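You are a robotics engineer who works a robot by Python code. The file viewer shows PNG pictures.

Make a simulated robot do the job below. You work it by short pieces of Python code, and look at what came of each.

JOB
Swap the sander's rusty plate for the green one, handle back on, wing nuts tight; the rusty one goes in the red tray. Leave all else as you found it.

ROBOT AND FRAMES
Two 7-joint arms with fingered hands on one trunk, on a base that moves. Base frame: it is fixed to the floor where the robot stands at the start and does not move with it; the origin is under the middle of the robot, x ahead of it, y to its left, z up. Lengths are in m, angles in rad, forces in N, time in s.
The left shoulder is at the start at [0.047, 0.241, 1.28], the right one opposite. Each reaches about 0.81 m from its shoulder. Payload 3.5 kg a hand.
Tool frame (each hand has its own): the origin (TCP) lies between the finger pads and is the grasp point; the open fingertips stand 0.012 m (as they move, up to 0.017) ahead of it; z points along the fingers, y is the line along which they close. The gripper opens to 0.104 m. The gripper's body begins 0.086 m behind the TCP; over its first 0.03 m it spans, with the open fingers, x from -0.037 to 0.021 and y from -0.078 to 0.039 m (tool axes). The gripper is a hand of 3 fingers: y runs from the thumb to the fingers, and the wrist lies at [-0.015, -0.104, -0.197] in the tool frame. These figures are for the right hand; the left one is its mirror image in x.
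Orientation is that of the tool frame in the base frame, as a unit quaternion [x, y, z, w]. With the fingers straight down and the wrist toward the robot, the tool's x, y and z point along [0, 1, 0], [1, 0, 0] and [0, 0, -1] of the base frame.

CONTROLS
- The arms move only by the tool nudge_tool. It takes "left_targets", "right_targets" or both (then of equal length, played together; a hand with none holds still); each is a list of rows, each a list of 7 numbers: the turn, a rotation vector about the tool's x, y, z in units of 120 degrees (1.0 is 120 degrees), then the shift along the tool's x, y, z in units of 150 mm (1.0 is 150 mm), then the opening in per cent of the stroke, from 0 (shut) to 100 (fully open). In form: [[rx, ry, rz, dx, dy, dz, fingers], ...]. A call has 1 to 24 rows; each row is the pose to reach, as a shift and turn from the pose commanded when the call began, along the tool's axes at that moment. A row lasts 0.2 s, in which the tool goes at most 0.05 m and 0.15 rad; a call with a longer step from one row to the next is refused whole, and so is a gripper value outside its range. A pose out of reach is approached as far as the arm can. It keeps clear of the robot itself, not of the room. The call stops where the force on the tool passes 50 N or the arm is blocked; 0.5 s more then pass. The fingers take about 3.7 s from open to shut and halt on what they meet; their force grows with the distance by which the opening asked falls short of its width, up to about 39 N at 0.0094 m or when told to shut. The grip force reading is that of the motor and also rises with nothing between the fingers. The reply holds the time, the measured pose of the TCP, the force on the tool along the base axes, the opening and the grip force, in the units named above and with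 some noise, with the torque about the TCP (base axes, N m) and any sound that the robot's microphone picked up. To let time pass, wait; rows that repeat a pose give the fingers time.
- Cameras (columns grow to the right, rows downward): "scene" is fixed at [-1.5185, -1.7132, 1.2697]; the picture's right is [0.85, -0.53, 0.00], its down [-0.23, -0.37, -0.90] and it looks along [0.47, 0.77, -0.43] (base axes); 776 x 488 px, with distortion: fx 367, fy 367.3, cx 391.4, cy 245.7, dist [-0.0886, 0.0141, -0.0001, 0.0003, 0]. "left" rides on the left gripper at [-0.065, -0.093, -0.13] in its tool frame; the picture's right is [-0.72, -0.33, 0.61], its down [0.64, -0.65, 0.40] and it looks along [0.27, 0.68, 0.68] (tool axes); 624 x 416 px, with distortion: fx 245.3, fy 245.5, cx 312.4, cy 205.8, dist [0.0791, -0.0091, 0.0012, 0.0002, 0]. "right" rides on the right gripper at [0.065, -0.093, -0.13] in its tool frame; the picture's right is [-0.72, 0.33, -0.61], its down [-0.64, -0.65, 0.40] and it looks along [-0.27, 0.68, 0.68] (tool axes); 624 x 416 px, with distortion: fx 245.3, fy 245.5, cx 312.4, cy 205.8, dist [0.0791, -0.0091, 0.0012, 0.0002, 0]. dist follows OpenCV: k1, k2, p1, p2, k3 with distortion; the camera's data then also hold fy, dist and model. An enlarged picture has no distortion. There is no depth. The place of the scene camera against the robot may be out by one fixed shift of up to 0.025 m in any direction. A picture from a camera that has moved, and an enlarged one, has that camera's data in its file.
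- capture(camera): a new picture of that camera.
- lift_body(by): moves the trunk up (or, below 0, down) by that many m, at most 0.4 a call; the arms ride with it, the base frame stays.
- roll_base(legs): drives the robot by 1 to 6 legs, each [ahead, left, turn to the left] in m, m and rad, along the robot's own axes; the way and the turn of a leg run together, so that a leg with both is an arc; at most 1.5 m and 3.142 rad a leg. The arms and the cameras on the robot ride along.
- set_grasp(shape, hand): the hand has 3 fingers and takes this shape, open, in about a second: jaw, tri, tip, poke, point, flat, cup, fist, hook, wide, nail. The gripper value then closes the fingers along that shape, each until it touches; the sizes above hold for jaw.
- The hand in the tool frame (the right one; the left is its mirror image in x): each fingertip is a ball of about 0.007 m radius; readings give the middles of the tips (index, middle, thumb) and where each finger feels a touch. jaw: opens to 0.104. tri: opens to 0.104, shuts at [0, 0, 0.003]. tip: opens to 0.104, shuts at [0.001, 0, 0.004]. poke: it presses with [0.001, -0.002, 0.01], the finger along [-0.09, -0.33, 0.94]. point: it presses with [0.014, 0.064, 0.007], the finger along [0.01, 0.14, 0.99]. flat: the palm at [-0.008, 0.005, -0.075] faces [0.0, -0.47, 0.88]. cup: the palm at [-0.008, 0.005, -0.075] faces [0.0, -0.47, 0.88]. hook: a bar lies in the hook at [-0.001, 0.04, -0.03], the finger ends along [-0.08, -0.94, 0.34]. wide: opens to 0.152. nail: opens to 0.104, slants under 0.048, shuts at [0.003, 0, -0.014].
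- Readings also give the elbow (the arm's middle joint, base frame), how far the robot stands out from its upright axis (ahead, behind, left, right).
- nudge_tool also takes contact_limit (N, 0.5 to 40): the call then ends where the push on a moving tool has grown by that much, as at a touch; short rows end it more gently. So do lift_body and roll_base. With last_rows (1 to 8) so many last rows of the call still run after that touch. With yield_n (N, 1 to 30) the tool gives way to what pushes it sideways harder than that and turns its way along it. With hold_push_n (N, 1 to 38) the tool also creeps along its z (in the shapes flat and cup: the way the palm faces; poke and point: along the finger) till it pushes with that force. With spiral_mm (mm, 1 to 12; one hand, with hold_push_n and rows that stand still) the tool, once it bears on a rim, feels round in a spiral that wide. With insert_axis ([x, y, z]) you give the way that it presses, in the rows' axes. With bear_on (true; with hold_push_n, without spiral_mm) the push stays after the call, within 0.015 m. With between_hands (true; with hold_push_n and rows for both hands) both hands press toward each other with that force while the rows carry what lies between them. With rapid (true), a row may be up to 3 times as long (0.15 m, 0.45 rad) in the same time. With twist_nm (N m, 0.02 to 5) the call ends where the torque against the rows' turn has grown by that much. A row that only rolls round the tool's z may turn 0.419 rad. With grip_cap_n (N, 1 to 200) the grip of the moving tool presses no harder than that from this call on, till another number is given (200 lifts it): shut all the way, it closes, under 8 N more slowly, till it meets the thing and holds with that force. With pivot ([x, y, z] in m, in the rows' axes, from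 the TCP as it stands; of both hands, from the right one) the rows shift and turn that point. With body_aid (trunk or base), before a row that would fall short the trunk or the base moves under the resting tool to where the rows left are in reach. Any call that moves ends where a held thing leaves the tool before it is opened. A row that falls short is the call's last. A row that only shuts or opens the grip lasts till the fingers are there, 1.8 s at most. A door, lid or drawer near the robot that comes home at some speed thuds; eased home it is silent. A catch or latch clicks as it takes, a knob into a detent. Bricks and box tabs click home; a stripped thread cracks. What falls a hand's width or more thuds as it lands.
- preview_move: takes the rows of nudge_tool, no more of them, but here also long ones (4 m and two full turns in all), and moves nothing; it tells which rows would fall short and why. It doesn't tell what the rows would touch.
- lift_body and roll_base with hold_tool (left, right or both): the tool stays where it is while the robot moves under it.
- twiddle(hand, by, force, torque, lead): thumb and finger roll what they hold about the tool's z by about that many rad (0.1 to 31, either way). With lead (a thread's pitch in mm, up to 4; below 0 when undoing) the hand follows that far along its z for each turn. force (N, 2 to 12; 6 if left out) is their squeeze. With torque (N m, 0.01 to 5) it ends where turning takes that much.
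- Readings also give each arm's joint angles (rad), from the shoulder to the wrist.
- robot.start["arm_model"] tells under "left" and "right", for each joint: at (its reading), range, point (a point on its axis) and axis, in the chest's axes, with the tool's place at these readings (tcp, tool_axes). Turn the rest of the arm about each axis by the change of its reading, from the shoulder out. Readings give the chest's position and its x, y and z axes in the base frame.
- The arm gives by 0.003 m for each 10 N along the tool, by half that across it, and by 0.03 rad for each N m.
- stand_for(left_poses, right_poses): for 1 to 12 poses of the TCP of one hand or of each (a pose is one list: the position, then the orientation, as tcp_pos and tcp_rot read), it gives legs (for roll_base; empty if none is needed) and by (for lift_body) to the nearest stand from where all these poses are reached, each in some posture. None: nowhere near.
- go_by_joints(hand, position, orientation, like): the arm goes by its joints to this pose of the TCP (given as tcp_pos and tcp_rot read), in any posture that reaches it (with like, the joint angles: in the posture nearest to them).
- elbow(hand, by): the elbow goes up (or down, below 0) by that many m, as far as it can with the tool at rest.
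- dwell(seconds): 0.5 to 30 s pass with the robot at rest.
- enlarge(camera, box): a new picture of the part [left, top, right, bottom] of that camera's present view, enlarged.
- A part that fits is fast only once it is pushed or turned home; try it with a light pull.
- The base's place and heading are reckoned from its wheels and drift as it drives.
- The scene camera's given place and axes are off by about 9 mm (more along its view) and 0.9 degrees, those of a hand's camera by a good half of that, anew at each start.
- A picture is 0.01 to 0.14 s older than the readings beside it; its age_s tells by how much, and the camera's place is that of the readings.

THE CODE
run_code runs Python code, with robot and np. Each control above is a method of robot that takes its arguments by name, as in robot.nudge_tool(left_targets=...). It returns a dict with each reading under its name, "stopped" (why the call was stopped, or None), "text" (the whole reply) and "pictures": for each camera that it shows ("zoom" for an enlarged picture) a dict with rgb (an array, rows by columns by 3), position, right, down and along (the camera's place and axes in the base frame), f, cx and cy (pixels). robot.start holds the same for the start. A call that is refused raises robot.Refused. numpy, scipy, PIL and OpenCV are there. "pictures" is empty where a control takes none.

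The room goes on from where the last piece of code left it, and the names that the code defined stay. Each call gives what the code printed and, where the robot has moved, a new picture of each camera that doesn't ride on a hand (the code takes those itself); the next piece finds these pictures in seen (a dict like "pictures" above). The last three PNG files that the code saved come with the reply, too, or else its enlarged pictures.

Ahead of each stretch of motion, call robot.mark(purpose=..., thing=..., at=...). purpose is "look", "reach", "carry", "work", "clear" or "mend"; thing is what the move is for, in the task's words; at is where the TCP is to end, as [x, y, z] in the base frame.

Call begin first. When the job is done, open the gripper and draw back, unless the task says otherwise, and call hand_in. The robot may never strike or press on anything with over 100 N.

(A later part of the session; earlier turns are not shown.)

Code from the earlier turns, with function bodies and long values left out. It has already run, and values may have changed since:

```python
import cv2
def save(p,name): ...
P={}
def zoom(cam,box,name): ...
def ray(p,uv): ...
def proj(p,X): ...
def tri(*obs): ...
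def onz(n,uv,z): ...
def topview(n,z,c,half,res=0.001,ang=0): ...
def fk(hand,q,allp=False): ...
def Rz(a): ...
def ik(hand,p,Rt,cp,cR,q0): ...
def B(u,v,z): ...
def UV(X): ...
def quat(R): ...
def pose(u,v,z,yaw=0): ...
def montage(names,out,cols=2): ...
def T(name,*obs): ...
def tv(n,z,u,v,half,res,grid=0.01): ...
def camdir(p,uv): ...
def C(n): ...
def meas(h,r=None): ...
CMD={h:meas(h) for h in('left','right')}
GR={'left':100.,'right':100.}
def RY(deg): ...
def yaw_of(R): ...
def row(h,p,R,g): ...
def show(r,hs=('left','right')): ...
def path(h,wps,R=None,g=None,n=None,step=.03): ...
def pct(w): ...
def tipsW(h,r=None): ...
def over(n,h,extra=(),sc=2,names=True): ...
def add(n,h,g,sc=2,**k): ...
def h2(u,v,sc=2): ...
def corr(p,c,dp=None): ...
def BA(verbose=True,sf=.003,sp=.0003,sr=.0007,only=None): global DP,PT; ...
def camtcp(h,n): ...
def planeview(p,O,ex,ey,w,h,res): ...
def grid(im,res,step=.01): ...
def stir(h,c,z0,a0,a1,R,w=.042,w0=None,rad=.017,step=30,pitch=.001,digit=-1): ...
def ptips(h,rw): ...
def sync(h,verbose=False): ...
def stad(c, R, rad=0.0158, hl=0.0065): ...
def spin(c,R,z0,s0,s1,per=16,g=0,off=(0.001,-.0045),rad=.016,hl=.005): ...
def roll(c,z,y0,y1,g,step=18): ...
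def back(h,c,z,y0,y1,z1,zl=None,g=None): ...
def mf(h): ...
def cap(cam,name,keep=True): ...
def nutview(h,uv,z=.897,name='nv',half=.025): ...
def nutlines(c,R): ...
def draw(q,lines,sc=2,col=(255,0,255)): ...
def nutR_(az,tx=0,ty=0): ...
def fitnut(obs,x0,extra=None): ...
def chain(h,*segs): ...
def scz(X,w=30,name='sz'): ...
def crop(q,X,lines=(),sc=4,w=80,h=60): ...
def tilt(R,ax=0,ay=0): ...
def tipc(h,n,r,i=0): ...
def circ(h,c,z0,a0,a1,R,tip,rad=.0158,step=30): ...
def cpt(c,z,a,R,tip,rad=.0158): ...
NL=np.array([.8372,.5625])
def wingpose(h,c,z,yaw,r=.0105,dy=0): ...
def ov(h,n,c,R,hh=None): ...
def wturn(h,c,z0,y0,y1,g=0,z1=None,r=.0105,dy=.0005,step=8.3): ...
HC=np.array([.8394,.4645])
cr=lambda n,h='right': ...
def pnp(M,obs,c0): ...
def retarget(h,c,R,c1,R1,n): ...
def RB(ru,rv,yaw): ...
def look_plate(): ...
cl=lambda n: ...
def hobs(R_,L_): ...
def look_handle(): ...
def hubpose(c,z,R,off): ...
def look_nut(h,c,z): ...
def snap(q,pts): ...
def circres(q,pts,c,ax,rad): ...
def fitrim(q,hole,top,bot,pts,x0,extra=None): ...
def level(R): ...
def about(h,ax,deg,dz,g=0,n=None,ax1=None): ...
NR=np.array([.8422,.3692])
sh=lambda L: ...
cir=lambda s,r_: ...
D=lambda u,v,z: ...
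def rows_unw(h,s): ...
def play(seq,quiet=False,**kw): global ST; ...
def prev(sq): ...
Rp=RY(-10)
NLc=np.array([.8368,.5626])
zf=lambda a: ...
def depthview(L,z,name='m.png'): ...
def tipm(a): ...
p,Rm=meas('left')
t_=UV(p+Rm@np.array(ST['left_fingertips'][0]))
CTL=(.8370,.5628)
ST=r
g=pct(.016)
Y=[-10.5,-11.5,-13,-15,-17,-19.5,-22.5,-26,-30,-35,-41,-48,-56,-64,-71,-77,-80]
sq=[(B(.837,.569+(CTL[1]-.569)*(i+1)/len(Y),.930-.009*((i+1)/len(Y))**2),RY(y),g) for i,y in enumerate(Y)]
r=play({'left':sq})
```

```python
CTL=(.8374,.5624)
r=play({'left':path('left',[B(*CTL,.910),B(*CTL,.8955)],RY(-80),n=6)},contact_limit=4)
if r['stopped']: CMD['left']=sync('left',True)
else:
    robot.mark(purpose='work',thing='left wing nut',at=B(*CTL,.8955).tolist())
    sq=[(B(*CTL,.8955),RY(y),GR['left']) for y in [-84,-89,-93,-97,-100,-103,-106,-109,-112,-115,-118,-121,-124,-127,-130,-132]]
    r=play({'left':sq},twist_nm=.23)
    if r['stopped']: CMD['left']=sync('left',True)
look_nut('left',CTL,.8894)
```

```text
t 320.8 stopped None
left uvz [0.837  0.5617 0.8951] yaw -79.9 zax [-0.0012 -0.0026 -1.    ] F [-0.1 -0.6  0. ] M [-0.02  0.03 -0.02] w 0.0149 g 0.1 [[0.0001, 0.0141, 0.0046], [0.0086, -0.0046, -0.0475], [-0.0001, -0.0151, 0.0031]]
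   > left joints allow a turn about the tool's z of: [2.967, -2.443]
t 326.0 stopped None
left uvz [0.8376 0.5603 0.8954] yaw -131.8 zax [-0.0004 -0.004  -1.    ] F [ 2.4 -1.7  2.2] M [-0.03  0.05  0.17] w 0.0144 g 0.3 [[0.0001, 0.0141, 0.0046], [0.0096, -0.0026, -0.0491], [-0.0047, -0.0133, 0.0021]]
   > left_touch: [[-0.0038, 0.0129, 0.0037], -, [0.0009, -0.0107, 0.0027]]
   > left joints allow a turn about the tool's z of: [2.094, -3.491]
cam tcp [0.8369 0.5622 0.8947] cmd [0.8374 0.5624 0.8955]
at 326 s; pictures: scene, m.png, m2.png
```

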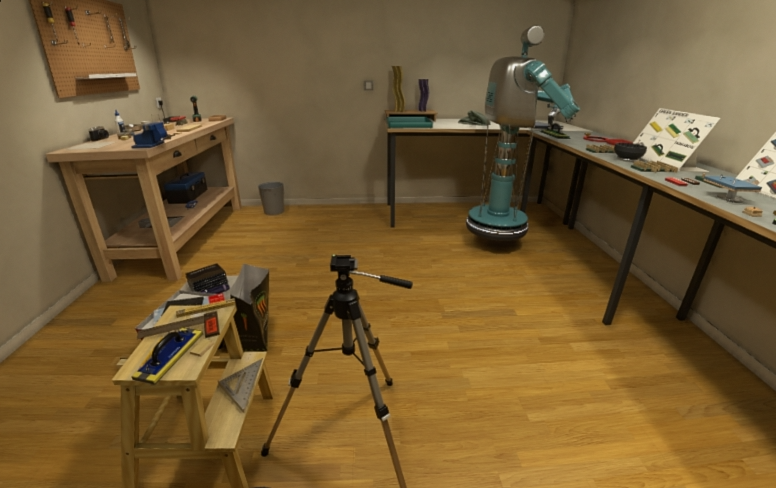

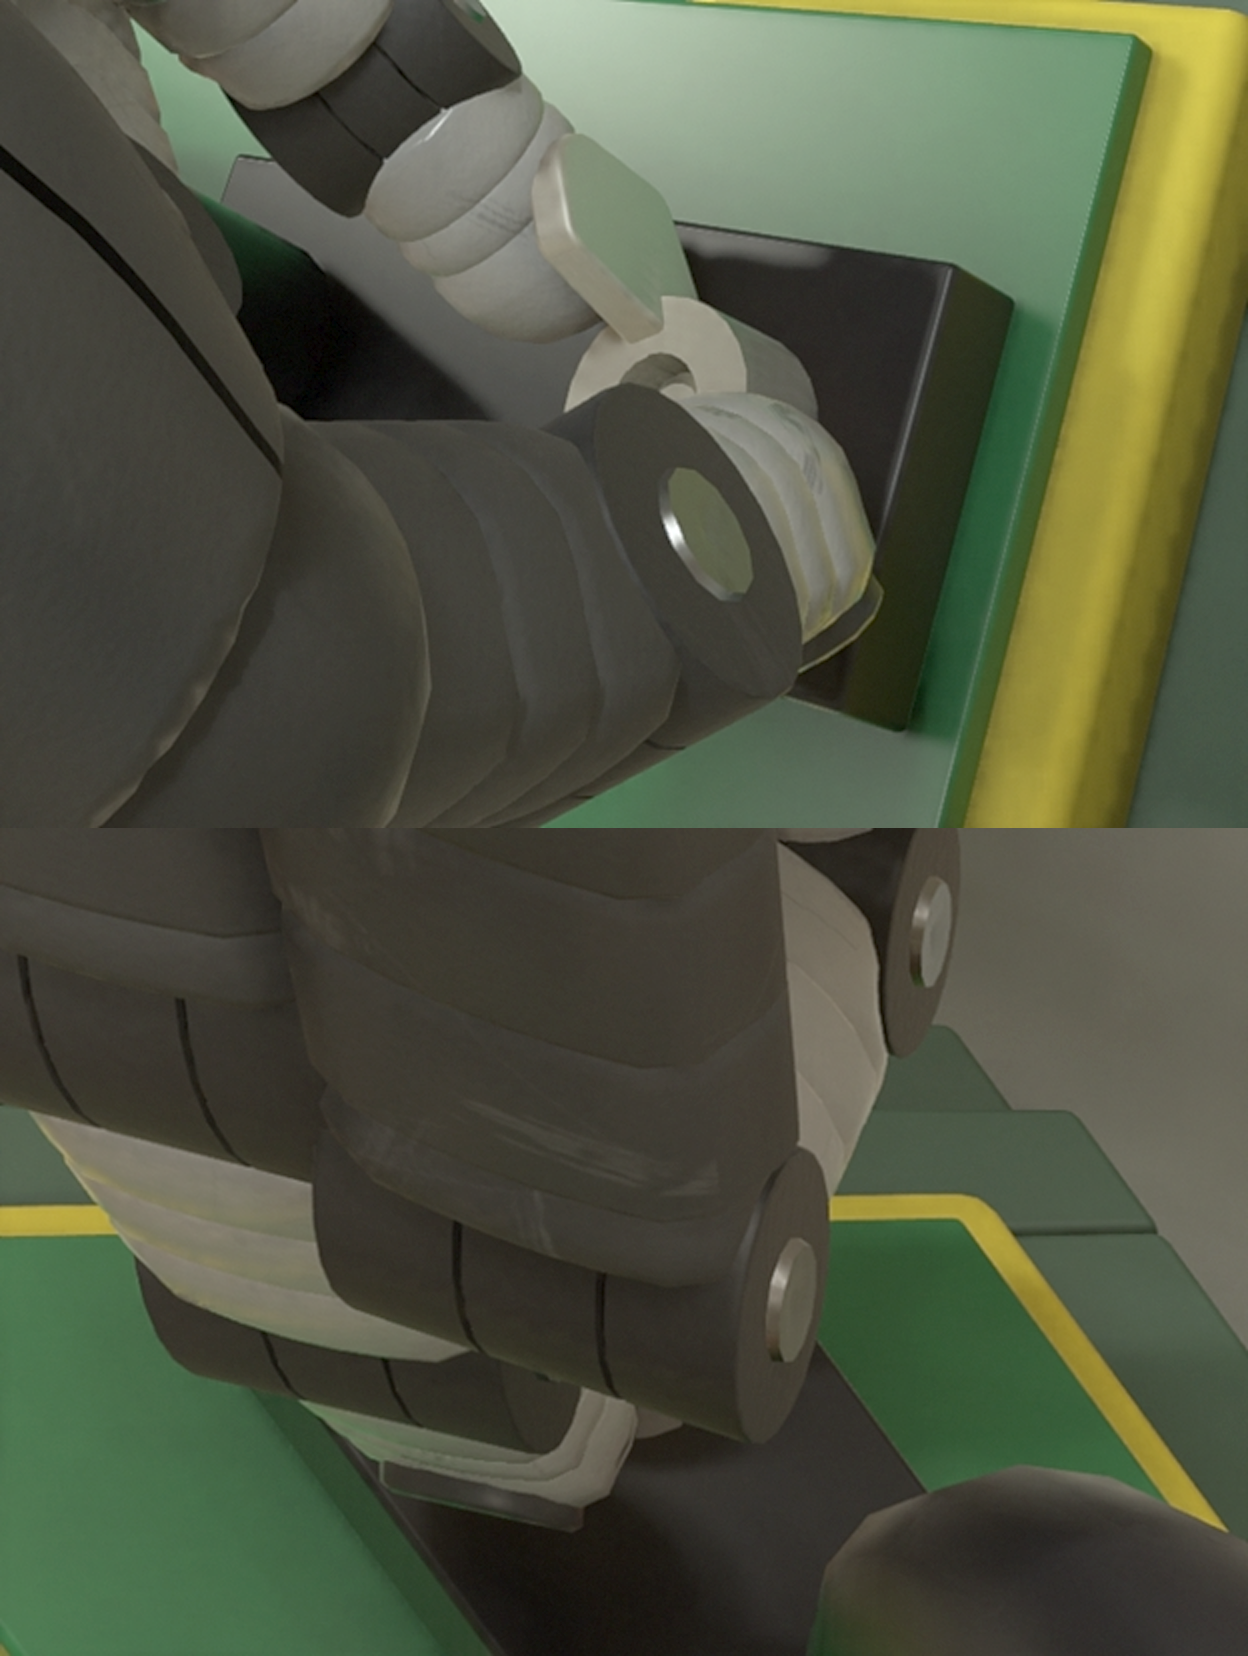

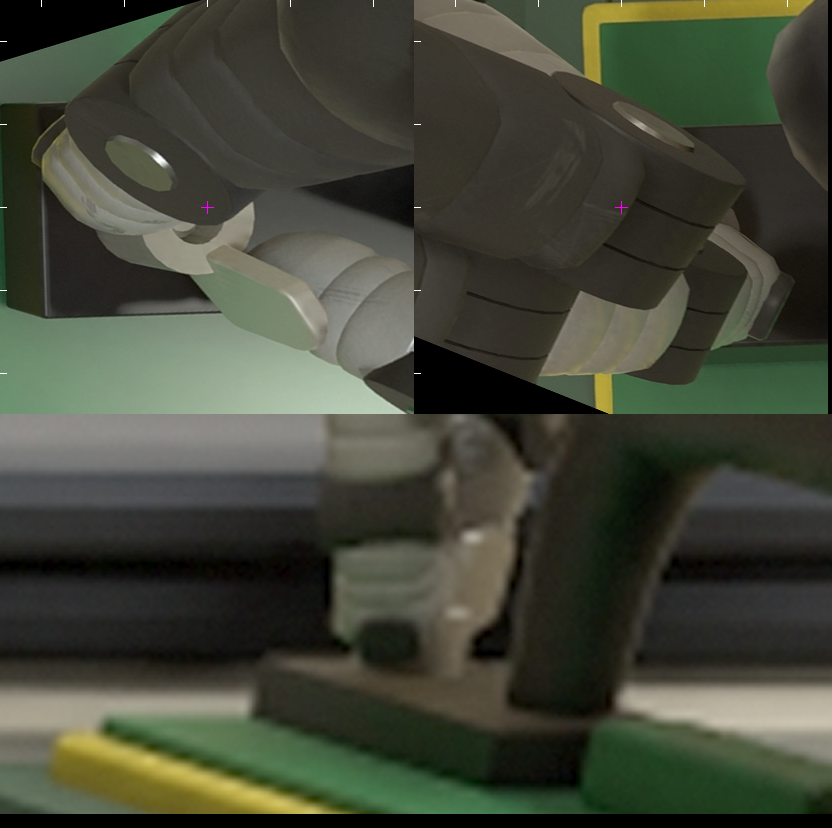

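```python
sq=[(B(*CTL,.8955),RY(y),GR['left']) for y in [-135,-138,-141]]
r=play({'left':sq},twist_nm=.1)
if r['stopped']: CMD['left']=sync('left',True)
a=nutview('left',CTL,.8894,'own');b=nutview('right',NR,.8894,'oth');montage([a,b],'m.png',1)
```

```text
t 327.0 stopped None
left uvz [0.8378 0.5604 0.8957] yaw -140.5 zax [ 0.  0. -1.] F [ 0.8 -1.6  1.1] M [-0.02 -0.01  0.21] w 0.0147 g 1.0 [[-0.0002, 0.015, 0.0046], [0.0096, -0.0026, -0.0491], [-0.0047, -0.0133, 0.0021]]
   > left_touch: [[-0.005, 0.0141, 0.0033], -, [0.0001, -0.0126, 0.0013]]
   > left joints allow a turn about the tool's z of: [1.92, -3.665]
at 327 s; pictures: scene, m.png
```

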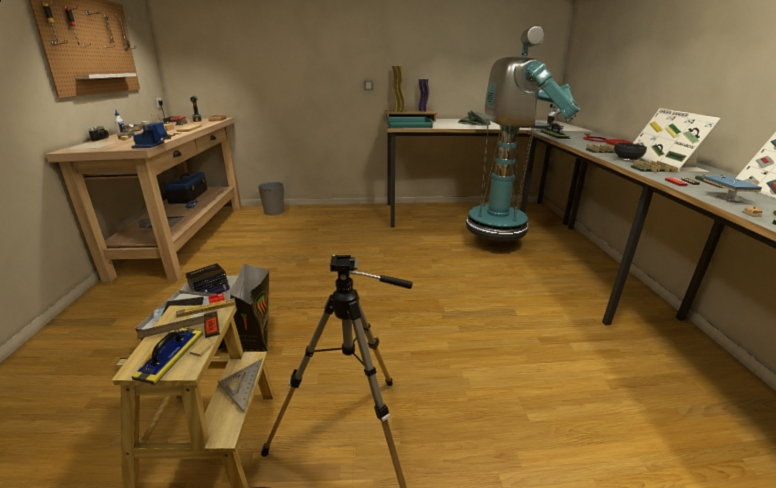

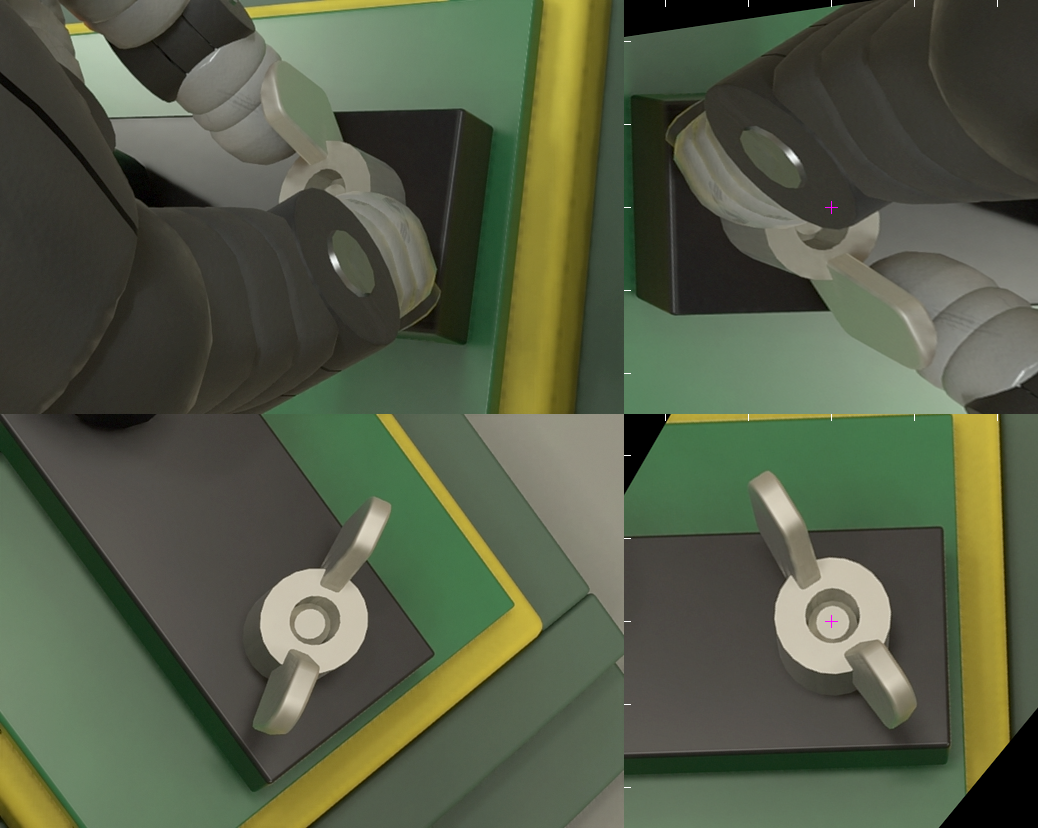

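```python
P['rn327']=P['othc']
FL=B(.80,.59,1.04);FR=B(.82,.31,1.04)
robot.mark(purpose='clear',thing='sander',at=FL.tolist())
g=pct(.0195)
sq=[(B(*CTL,.8955),RY(-134),GR['left']),(B(*CTL,.8955),RY(-125),g),(B(*CTL,.897),RY(-118),g),(B(*CTL,.902),RY(-114),g),(B(*CTL,.913),RY(-112),g),(B(.837,.564,.930),RY(-107),g),(B(.836,.567,.949),RY(-100),g),(B(.834,.570,.966),RY(-92.5),g)]
n=16
for i in range(1,n+1):
    t=1-(1-i/n)**1.45;tz=1-(1-i/n)**2.6
    p=B(.834,.570,.966)*(1-t)+FL*t;p[2]=.966+(1.04-.966)*tz
    sq.append((p,RY(-92.5*(1-t)),100))
sr=[(CMD['right'][0],CMD['right'][1],GR['right'])]*5+path('right',[FR],RY(10),100,n=19)
prev({'left':sq,'right':sr})
r=play({'left':sq,'right':sr})
cap('left','fl',False);cap('right','fr',False)
montage([P['fl']['rgb'],P['fr']['rgb']],'a.png',2)
a=nutview('left',NL,.8894,'own');b=nutview('right',NR,.8894,'oth');montage([a,b],'m.png',1)
q=scz(B(*HC,.89),w=48);save(q,'s.png')
```

```text
['left hand would fall short: row 18, 19, 20, 21, 22, 23, 24 (row 18: joint 4 at its end (1 is at the shoulder); short by 0.006 m and 0.105 rad; the last pose is in reach with the trunk moved by 0.1 m; with body_aid the robot looks for a place from which the rows are in reach)']
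t 330.9 stopped None
left uvz [0.8128 0.5848 1.0314] yaw -28.4 zax [-0.0014 -0.0014 -1.    ] F [-0.6 -0.7  0.7] M [-0.01 -0.   -0.01] w 0.0984 g 0.1 [[-0.0007, 0.0592, 0.0018], [0.0093, -0.0028, -0.0467], [0.0001, -0.0596, 0.0022]]
right uvz [0.8335 0.3197 1.0227] yaw 13.2 zax [ 0.0024  0.0055 -1.    ] F [ 0.9 -1.  -0.1] M [-0.03 -0.04  0.01] w 0.0983 g 0.0 [[0.0001, 0.0585, 0.0026], [-0.0078, -0.0044, -0.047], [0.0002, -0.0598, 0.0008]]
   > left hand out of reach, approached as far as the arm can: row 18 (row 18: joint 4 at its end (1 is at the shoulder); short by 0.006 m and 0.105 rad)
   > left joints allow a turn about the tool's z of: [4.014, 0.0]
   > right joints allow a turn about the tool's z of: [0.175, -4.363]
at 331 s; pictures: scene, a.png, m.png, s.png
```

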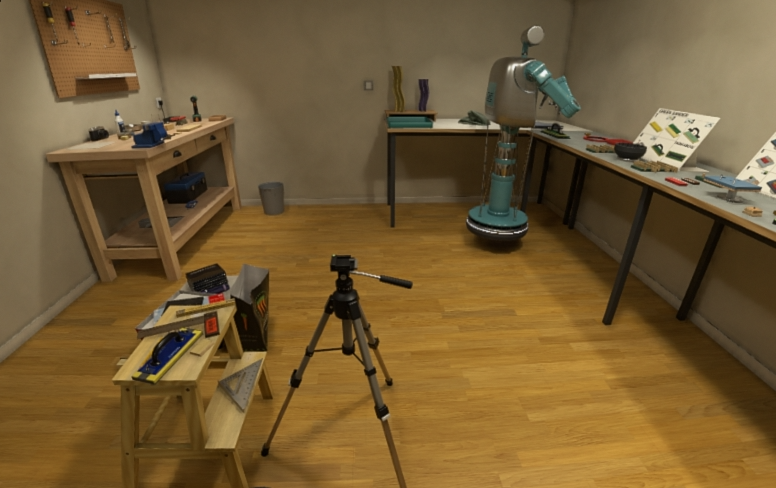

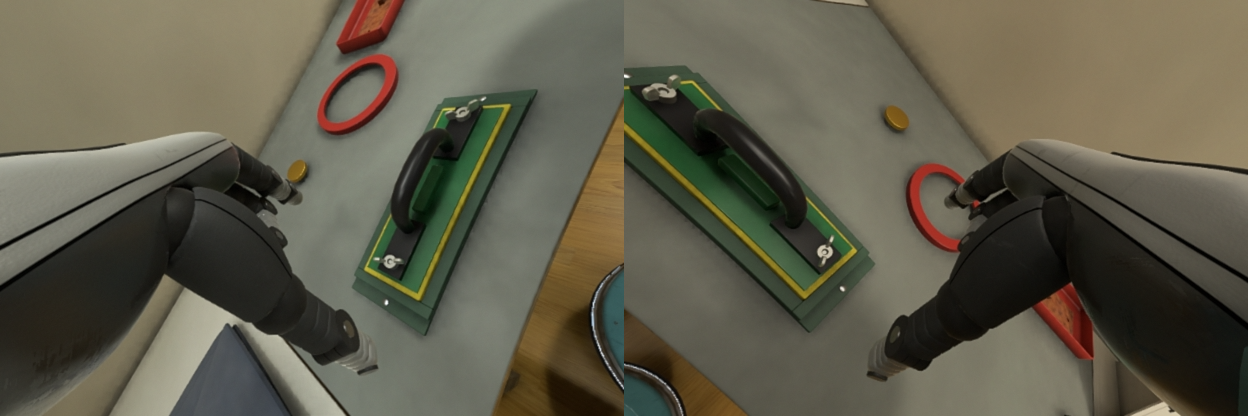

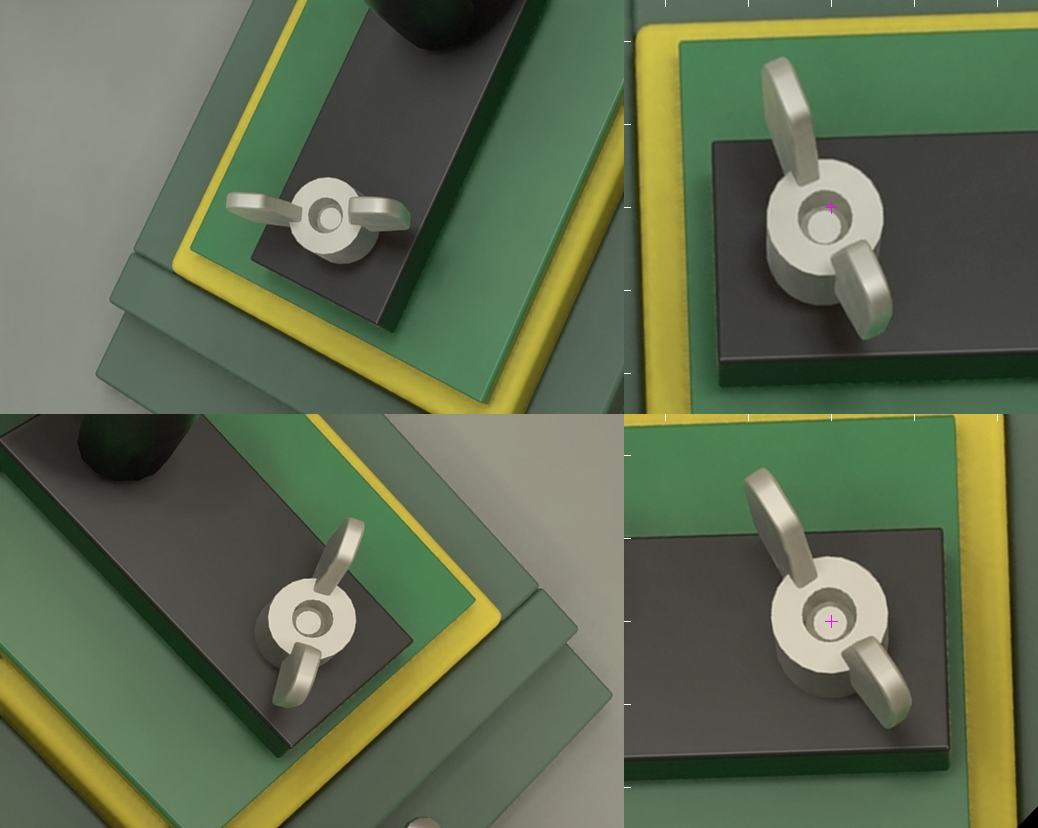

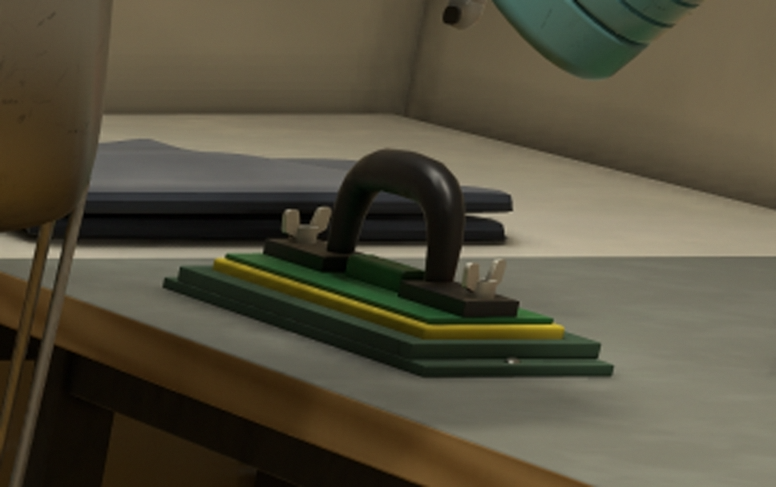

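```python
s=robot.capture(camera='scene')['pictures']['scene']
A=np.asarray(robot.start['pictures']['scene']['rgb']);Bn=np.asarray(s['rgb'])
up=lambda im:cv2.resize(im[40:250,370:776].astype(np.uint8),None,fx=3,fy=3,interpolation=cv2.INTER_CUBIC)
montage([up(A),up(Bn)],'a.png',1)
z1=robot.enlarge(camera='left',box=[315,0,420,70])['pictures']['zoom'];z2=robot.enlarge(camera='right',box=[380,275,515,365])['pictures']['zoom']
montage([z1['rgb'],z2['rgb']],'m.png',2)
z3=robot.enlarge(camera='scene',box=[570,115,650,165])['pictures']['zoom'];z4=robot.enlarge(camera='scene',box=[620,100,735,172])['pictures']['zoom']
montage([z3['rgb'],z4['rgb']],'s.png',1)
```

```text
at 331 s; pictures: a.png, m.png, s.png
```

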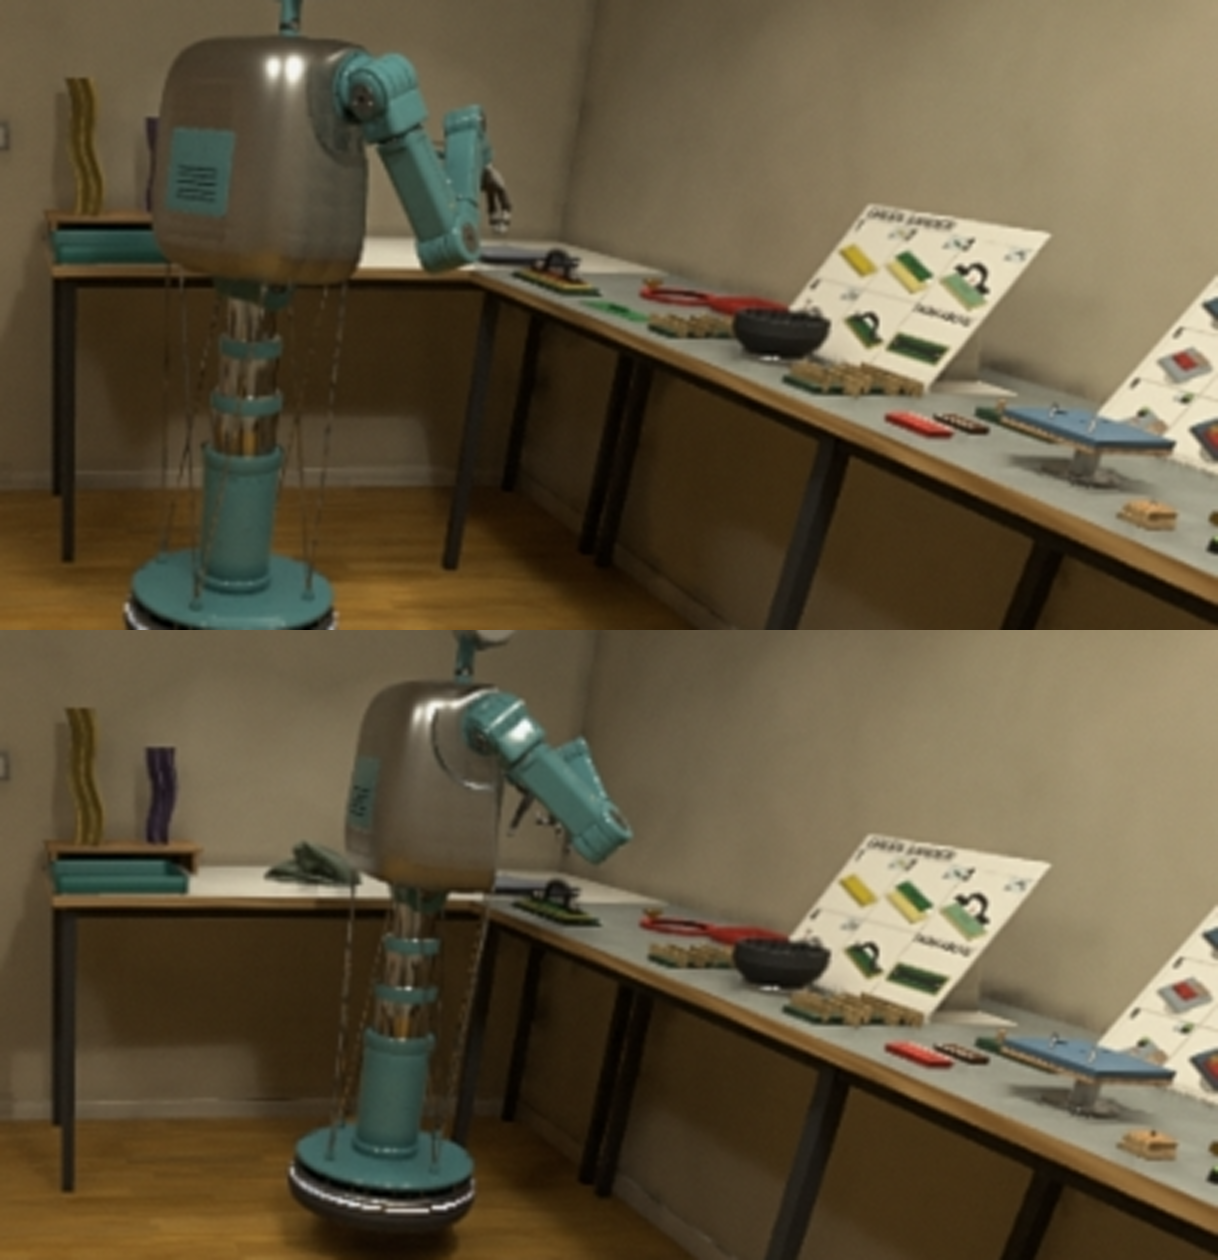

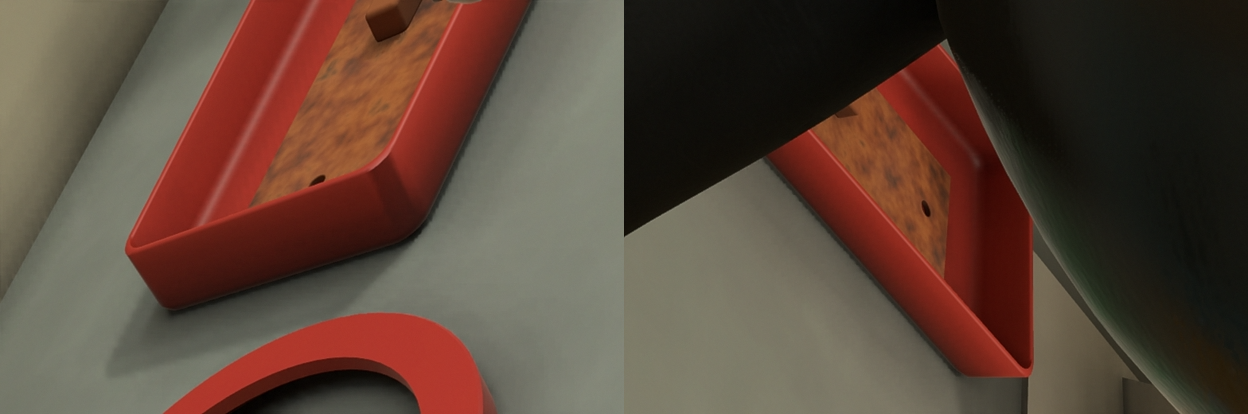

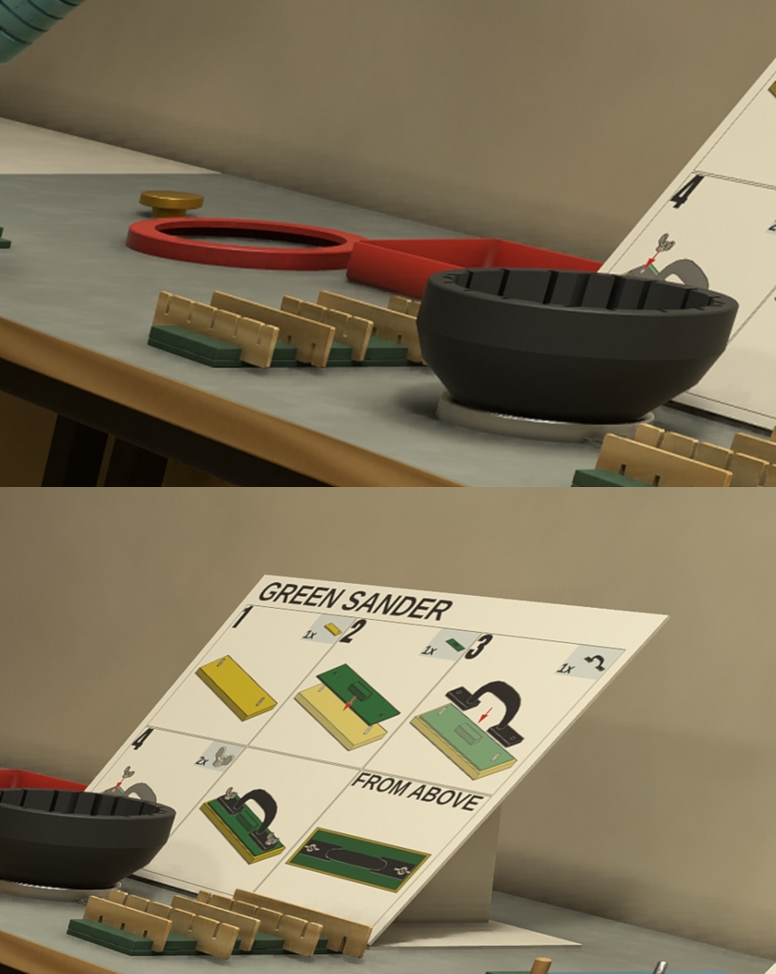

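Request:
hand_in()

```text
Handed in.
```

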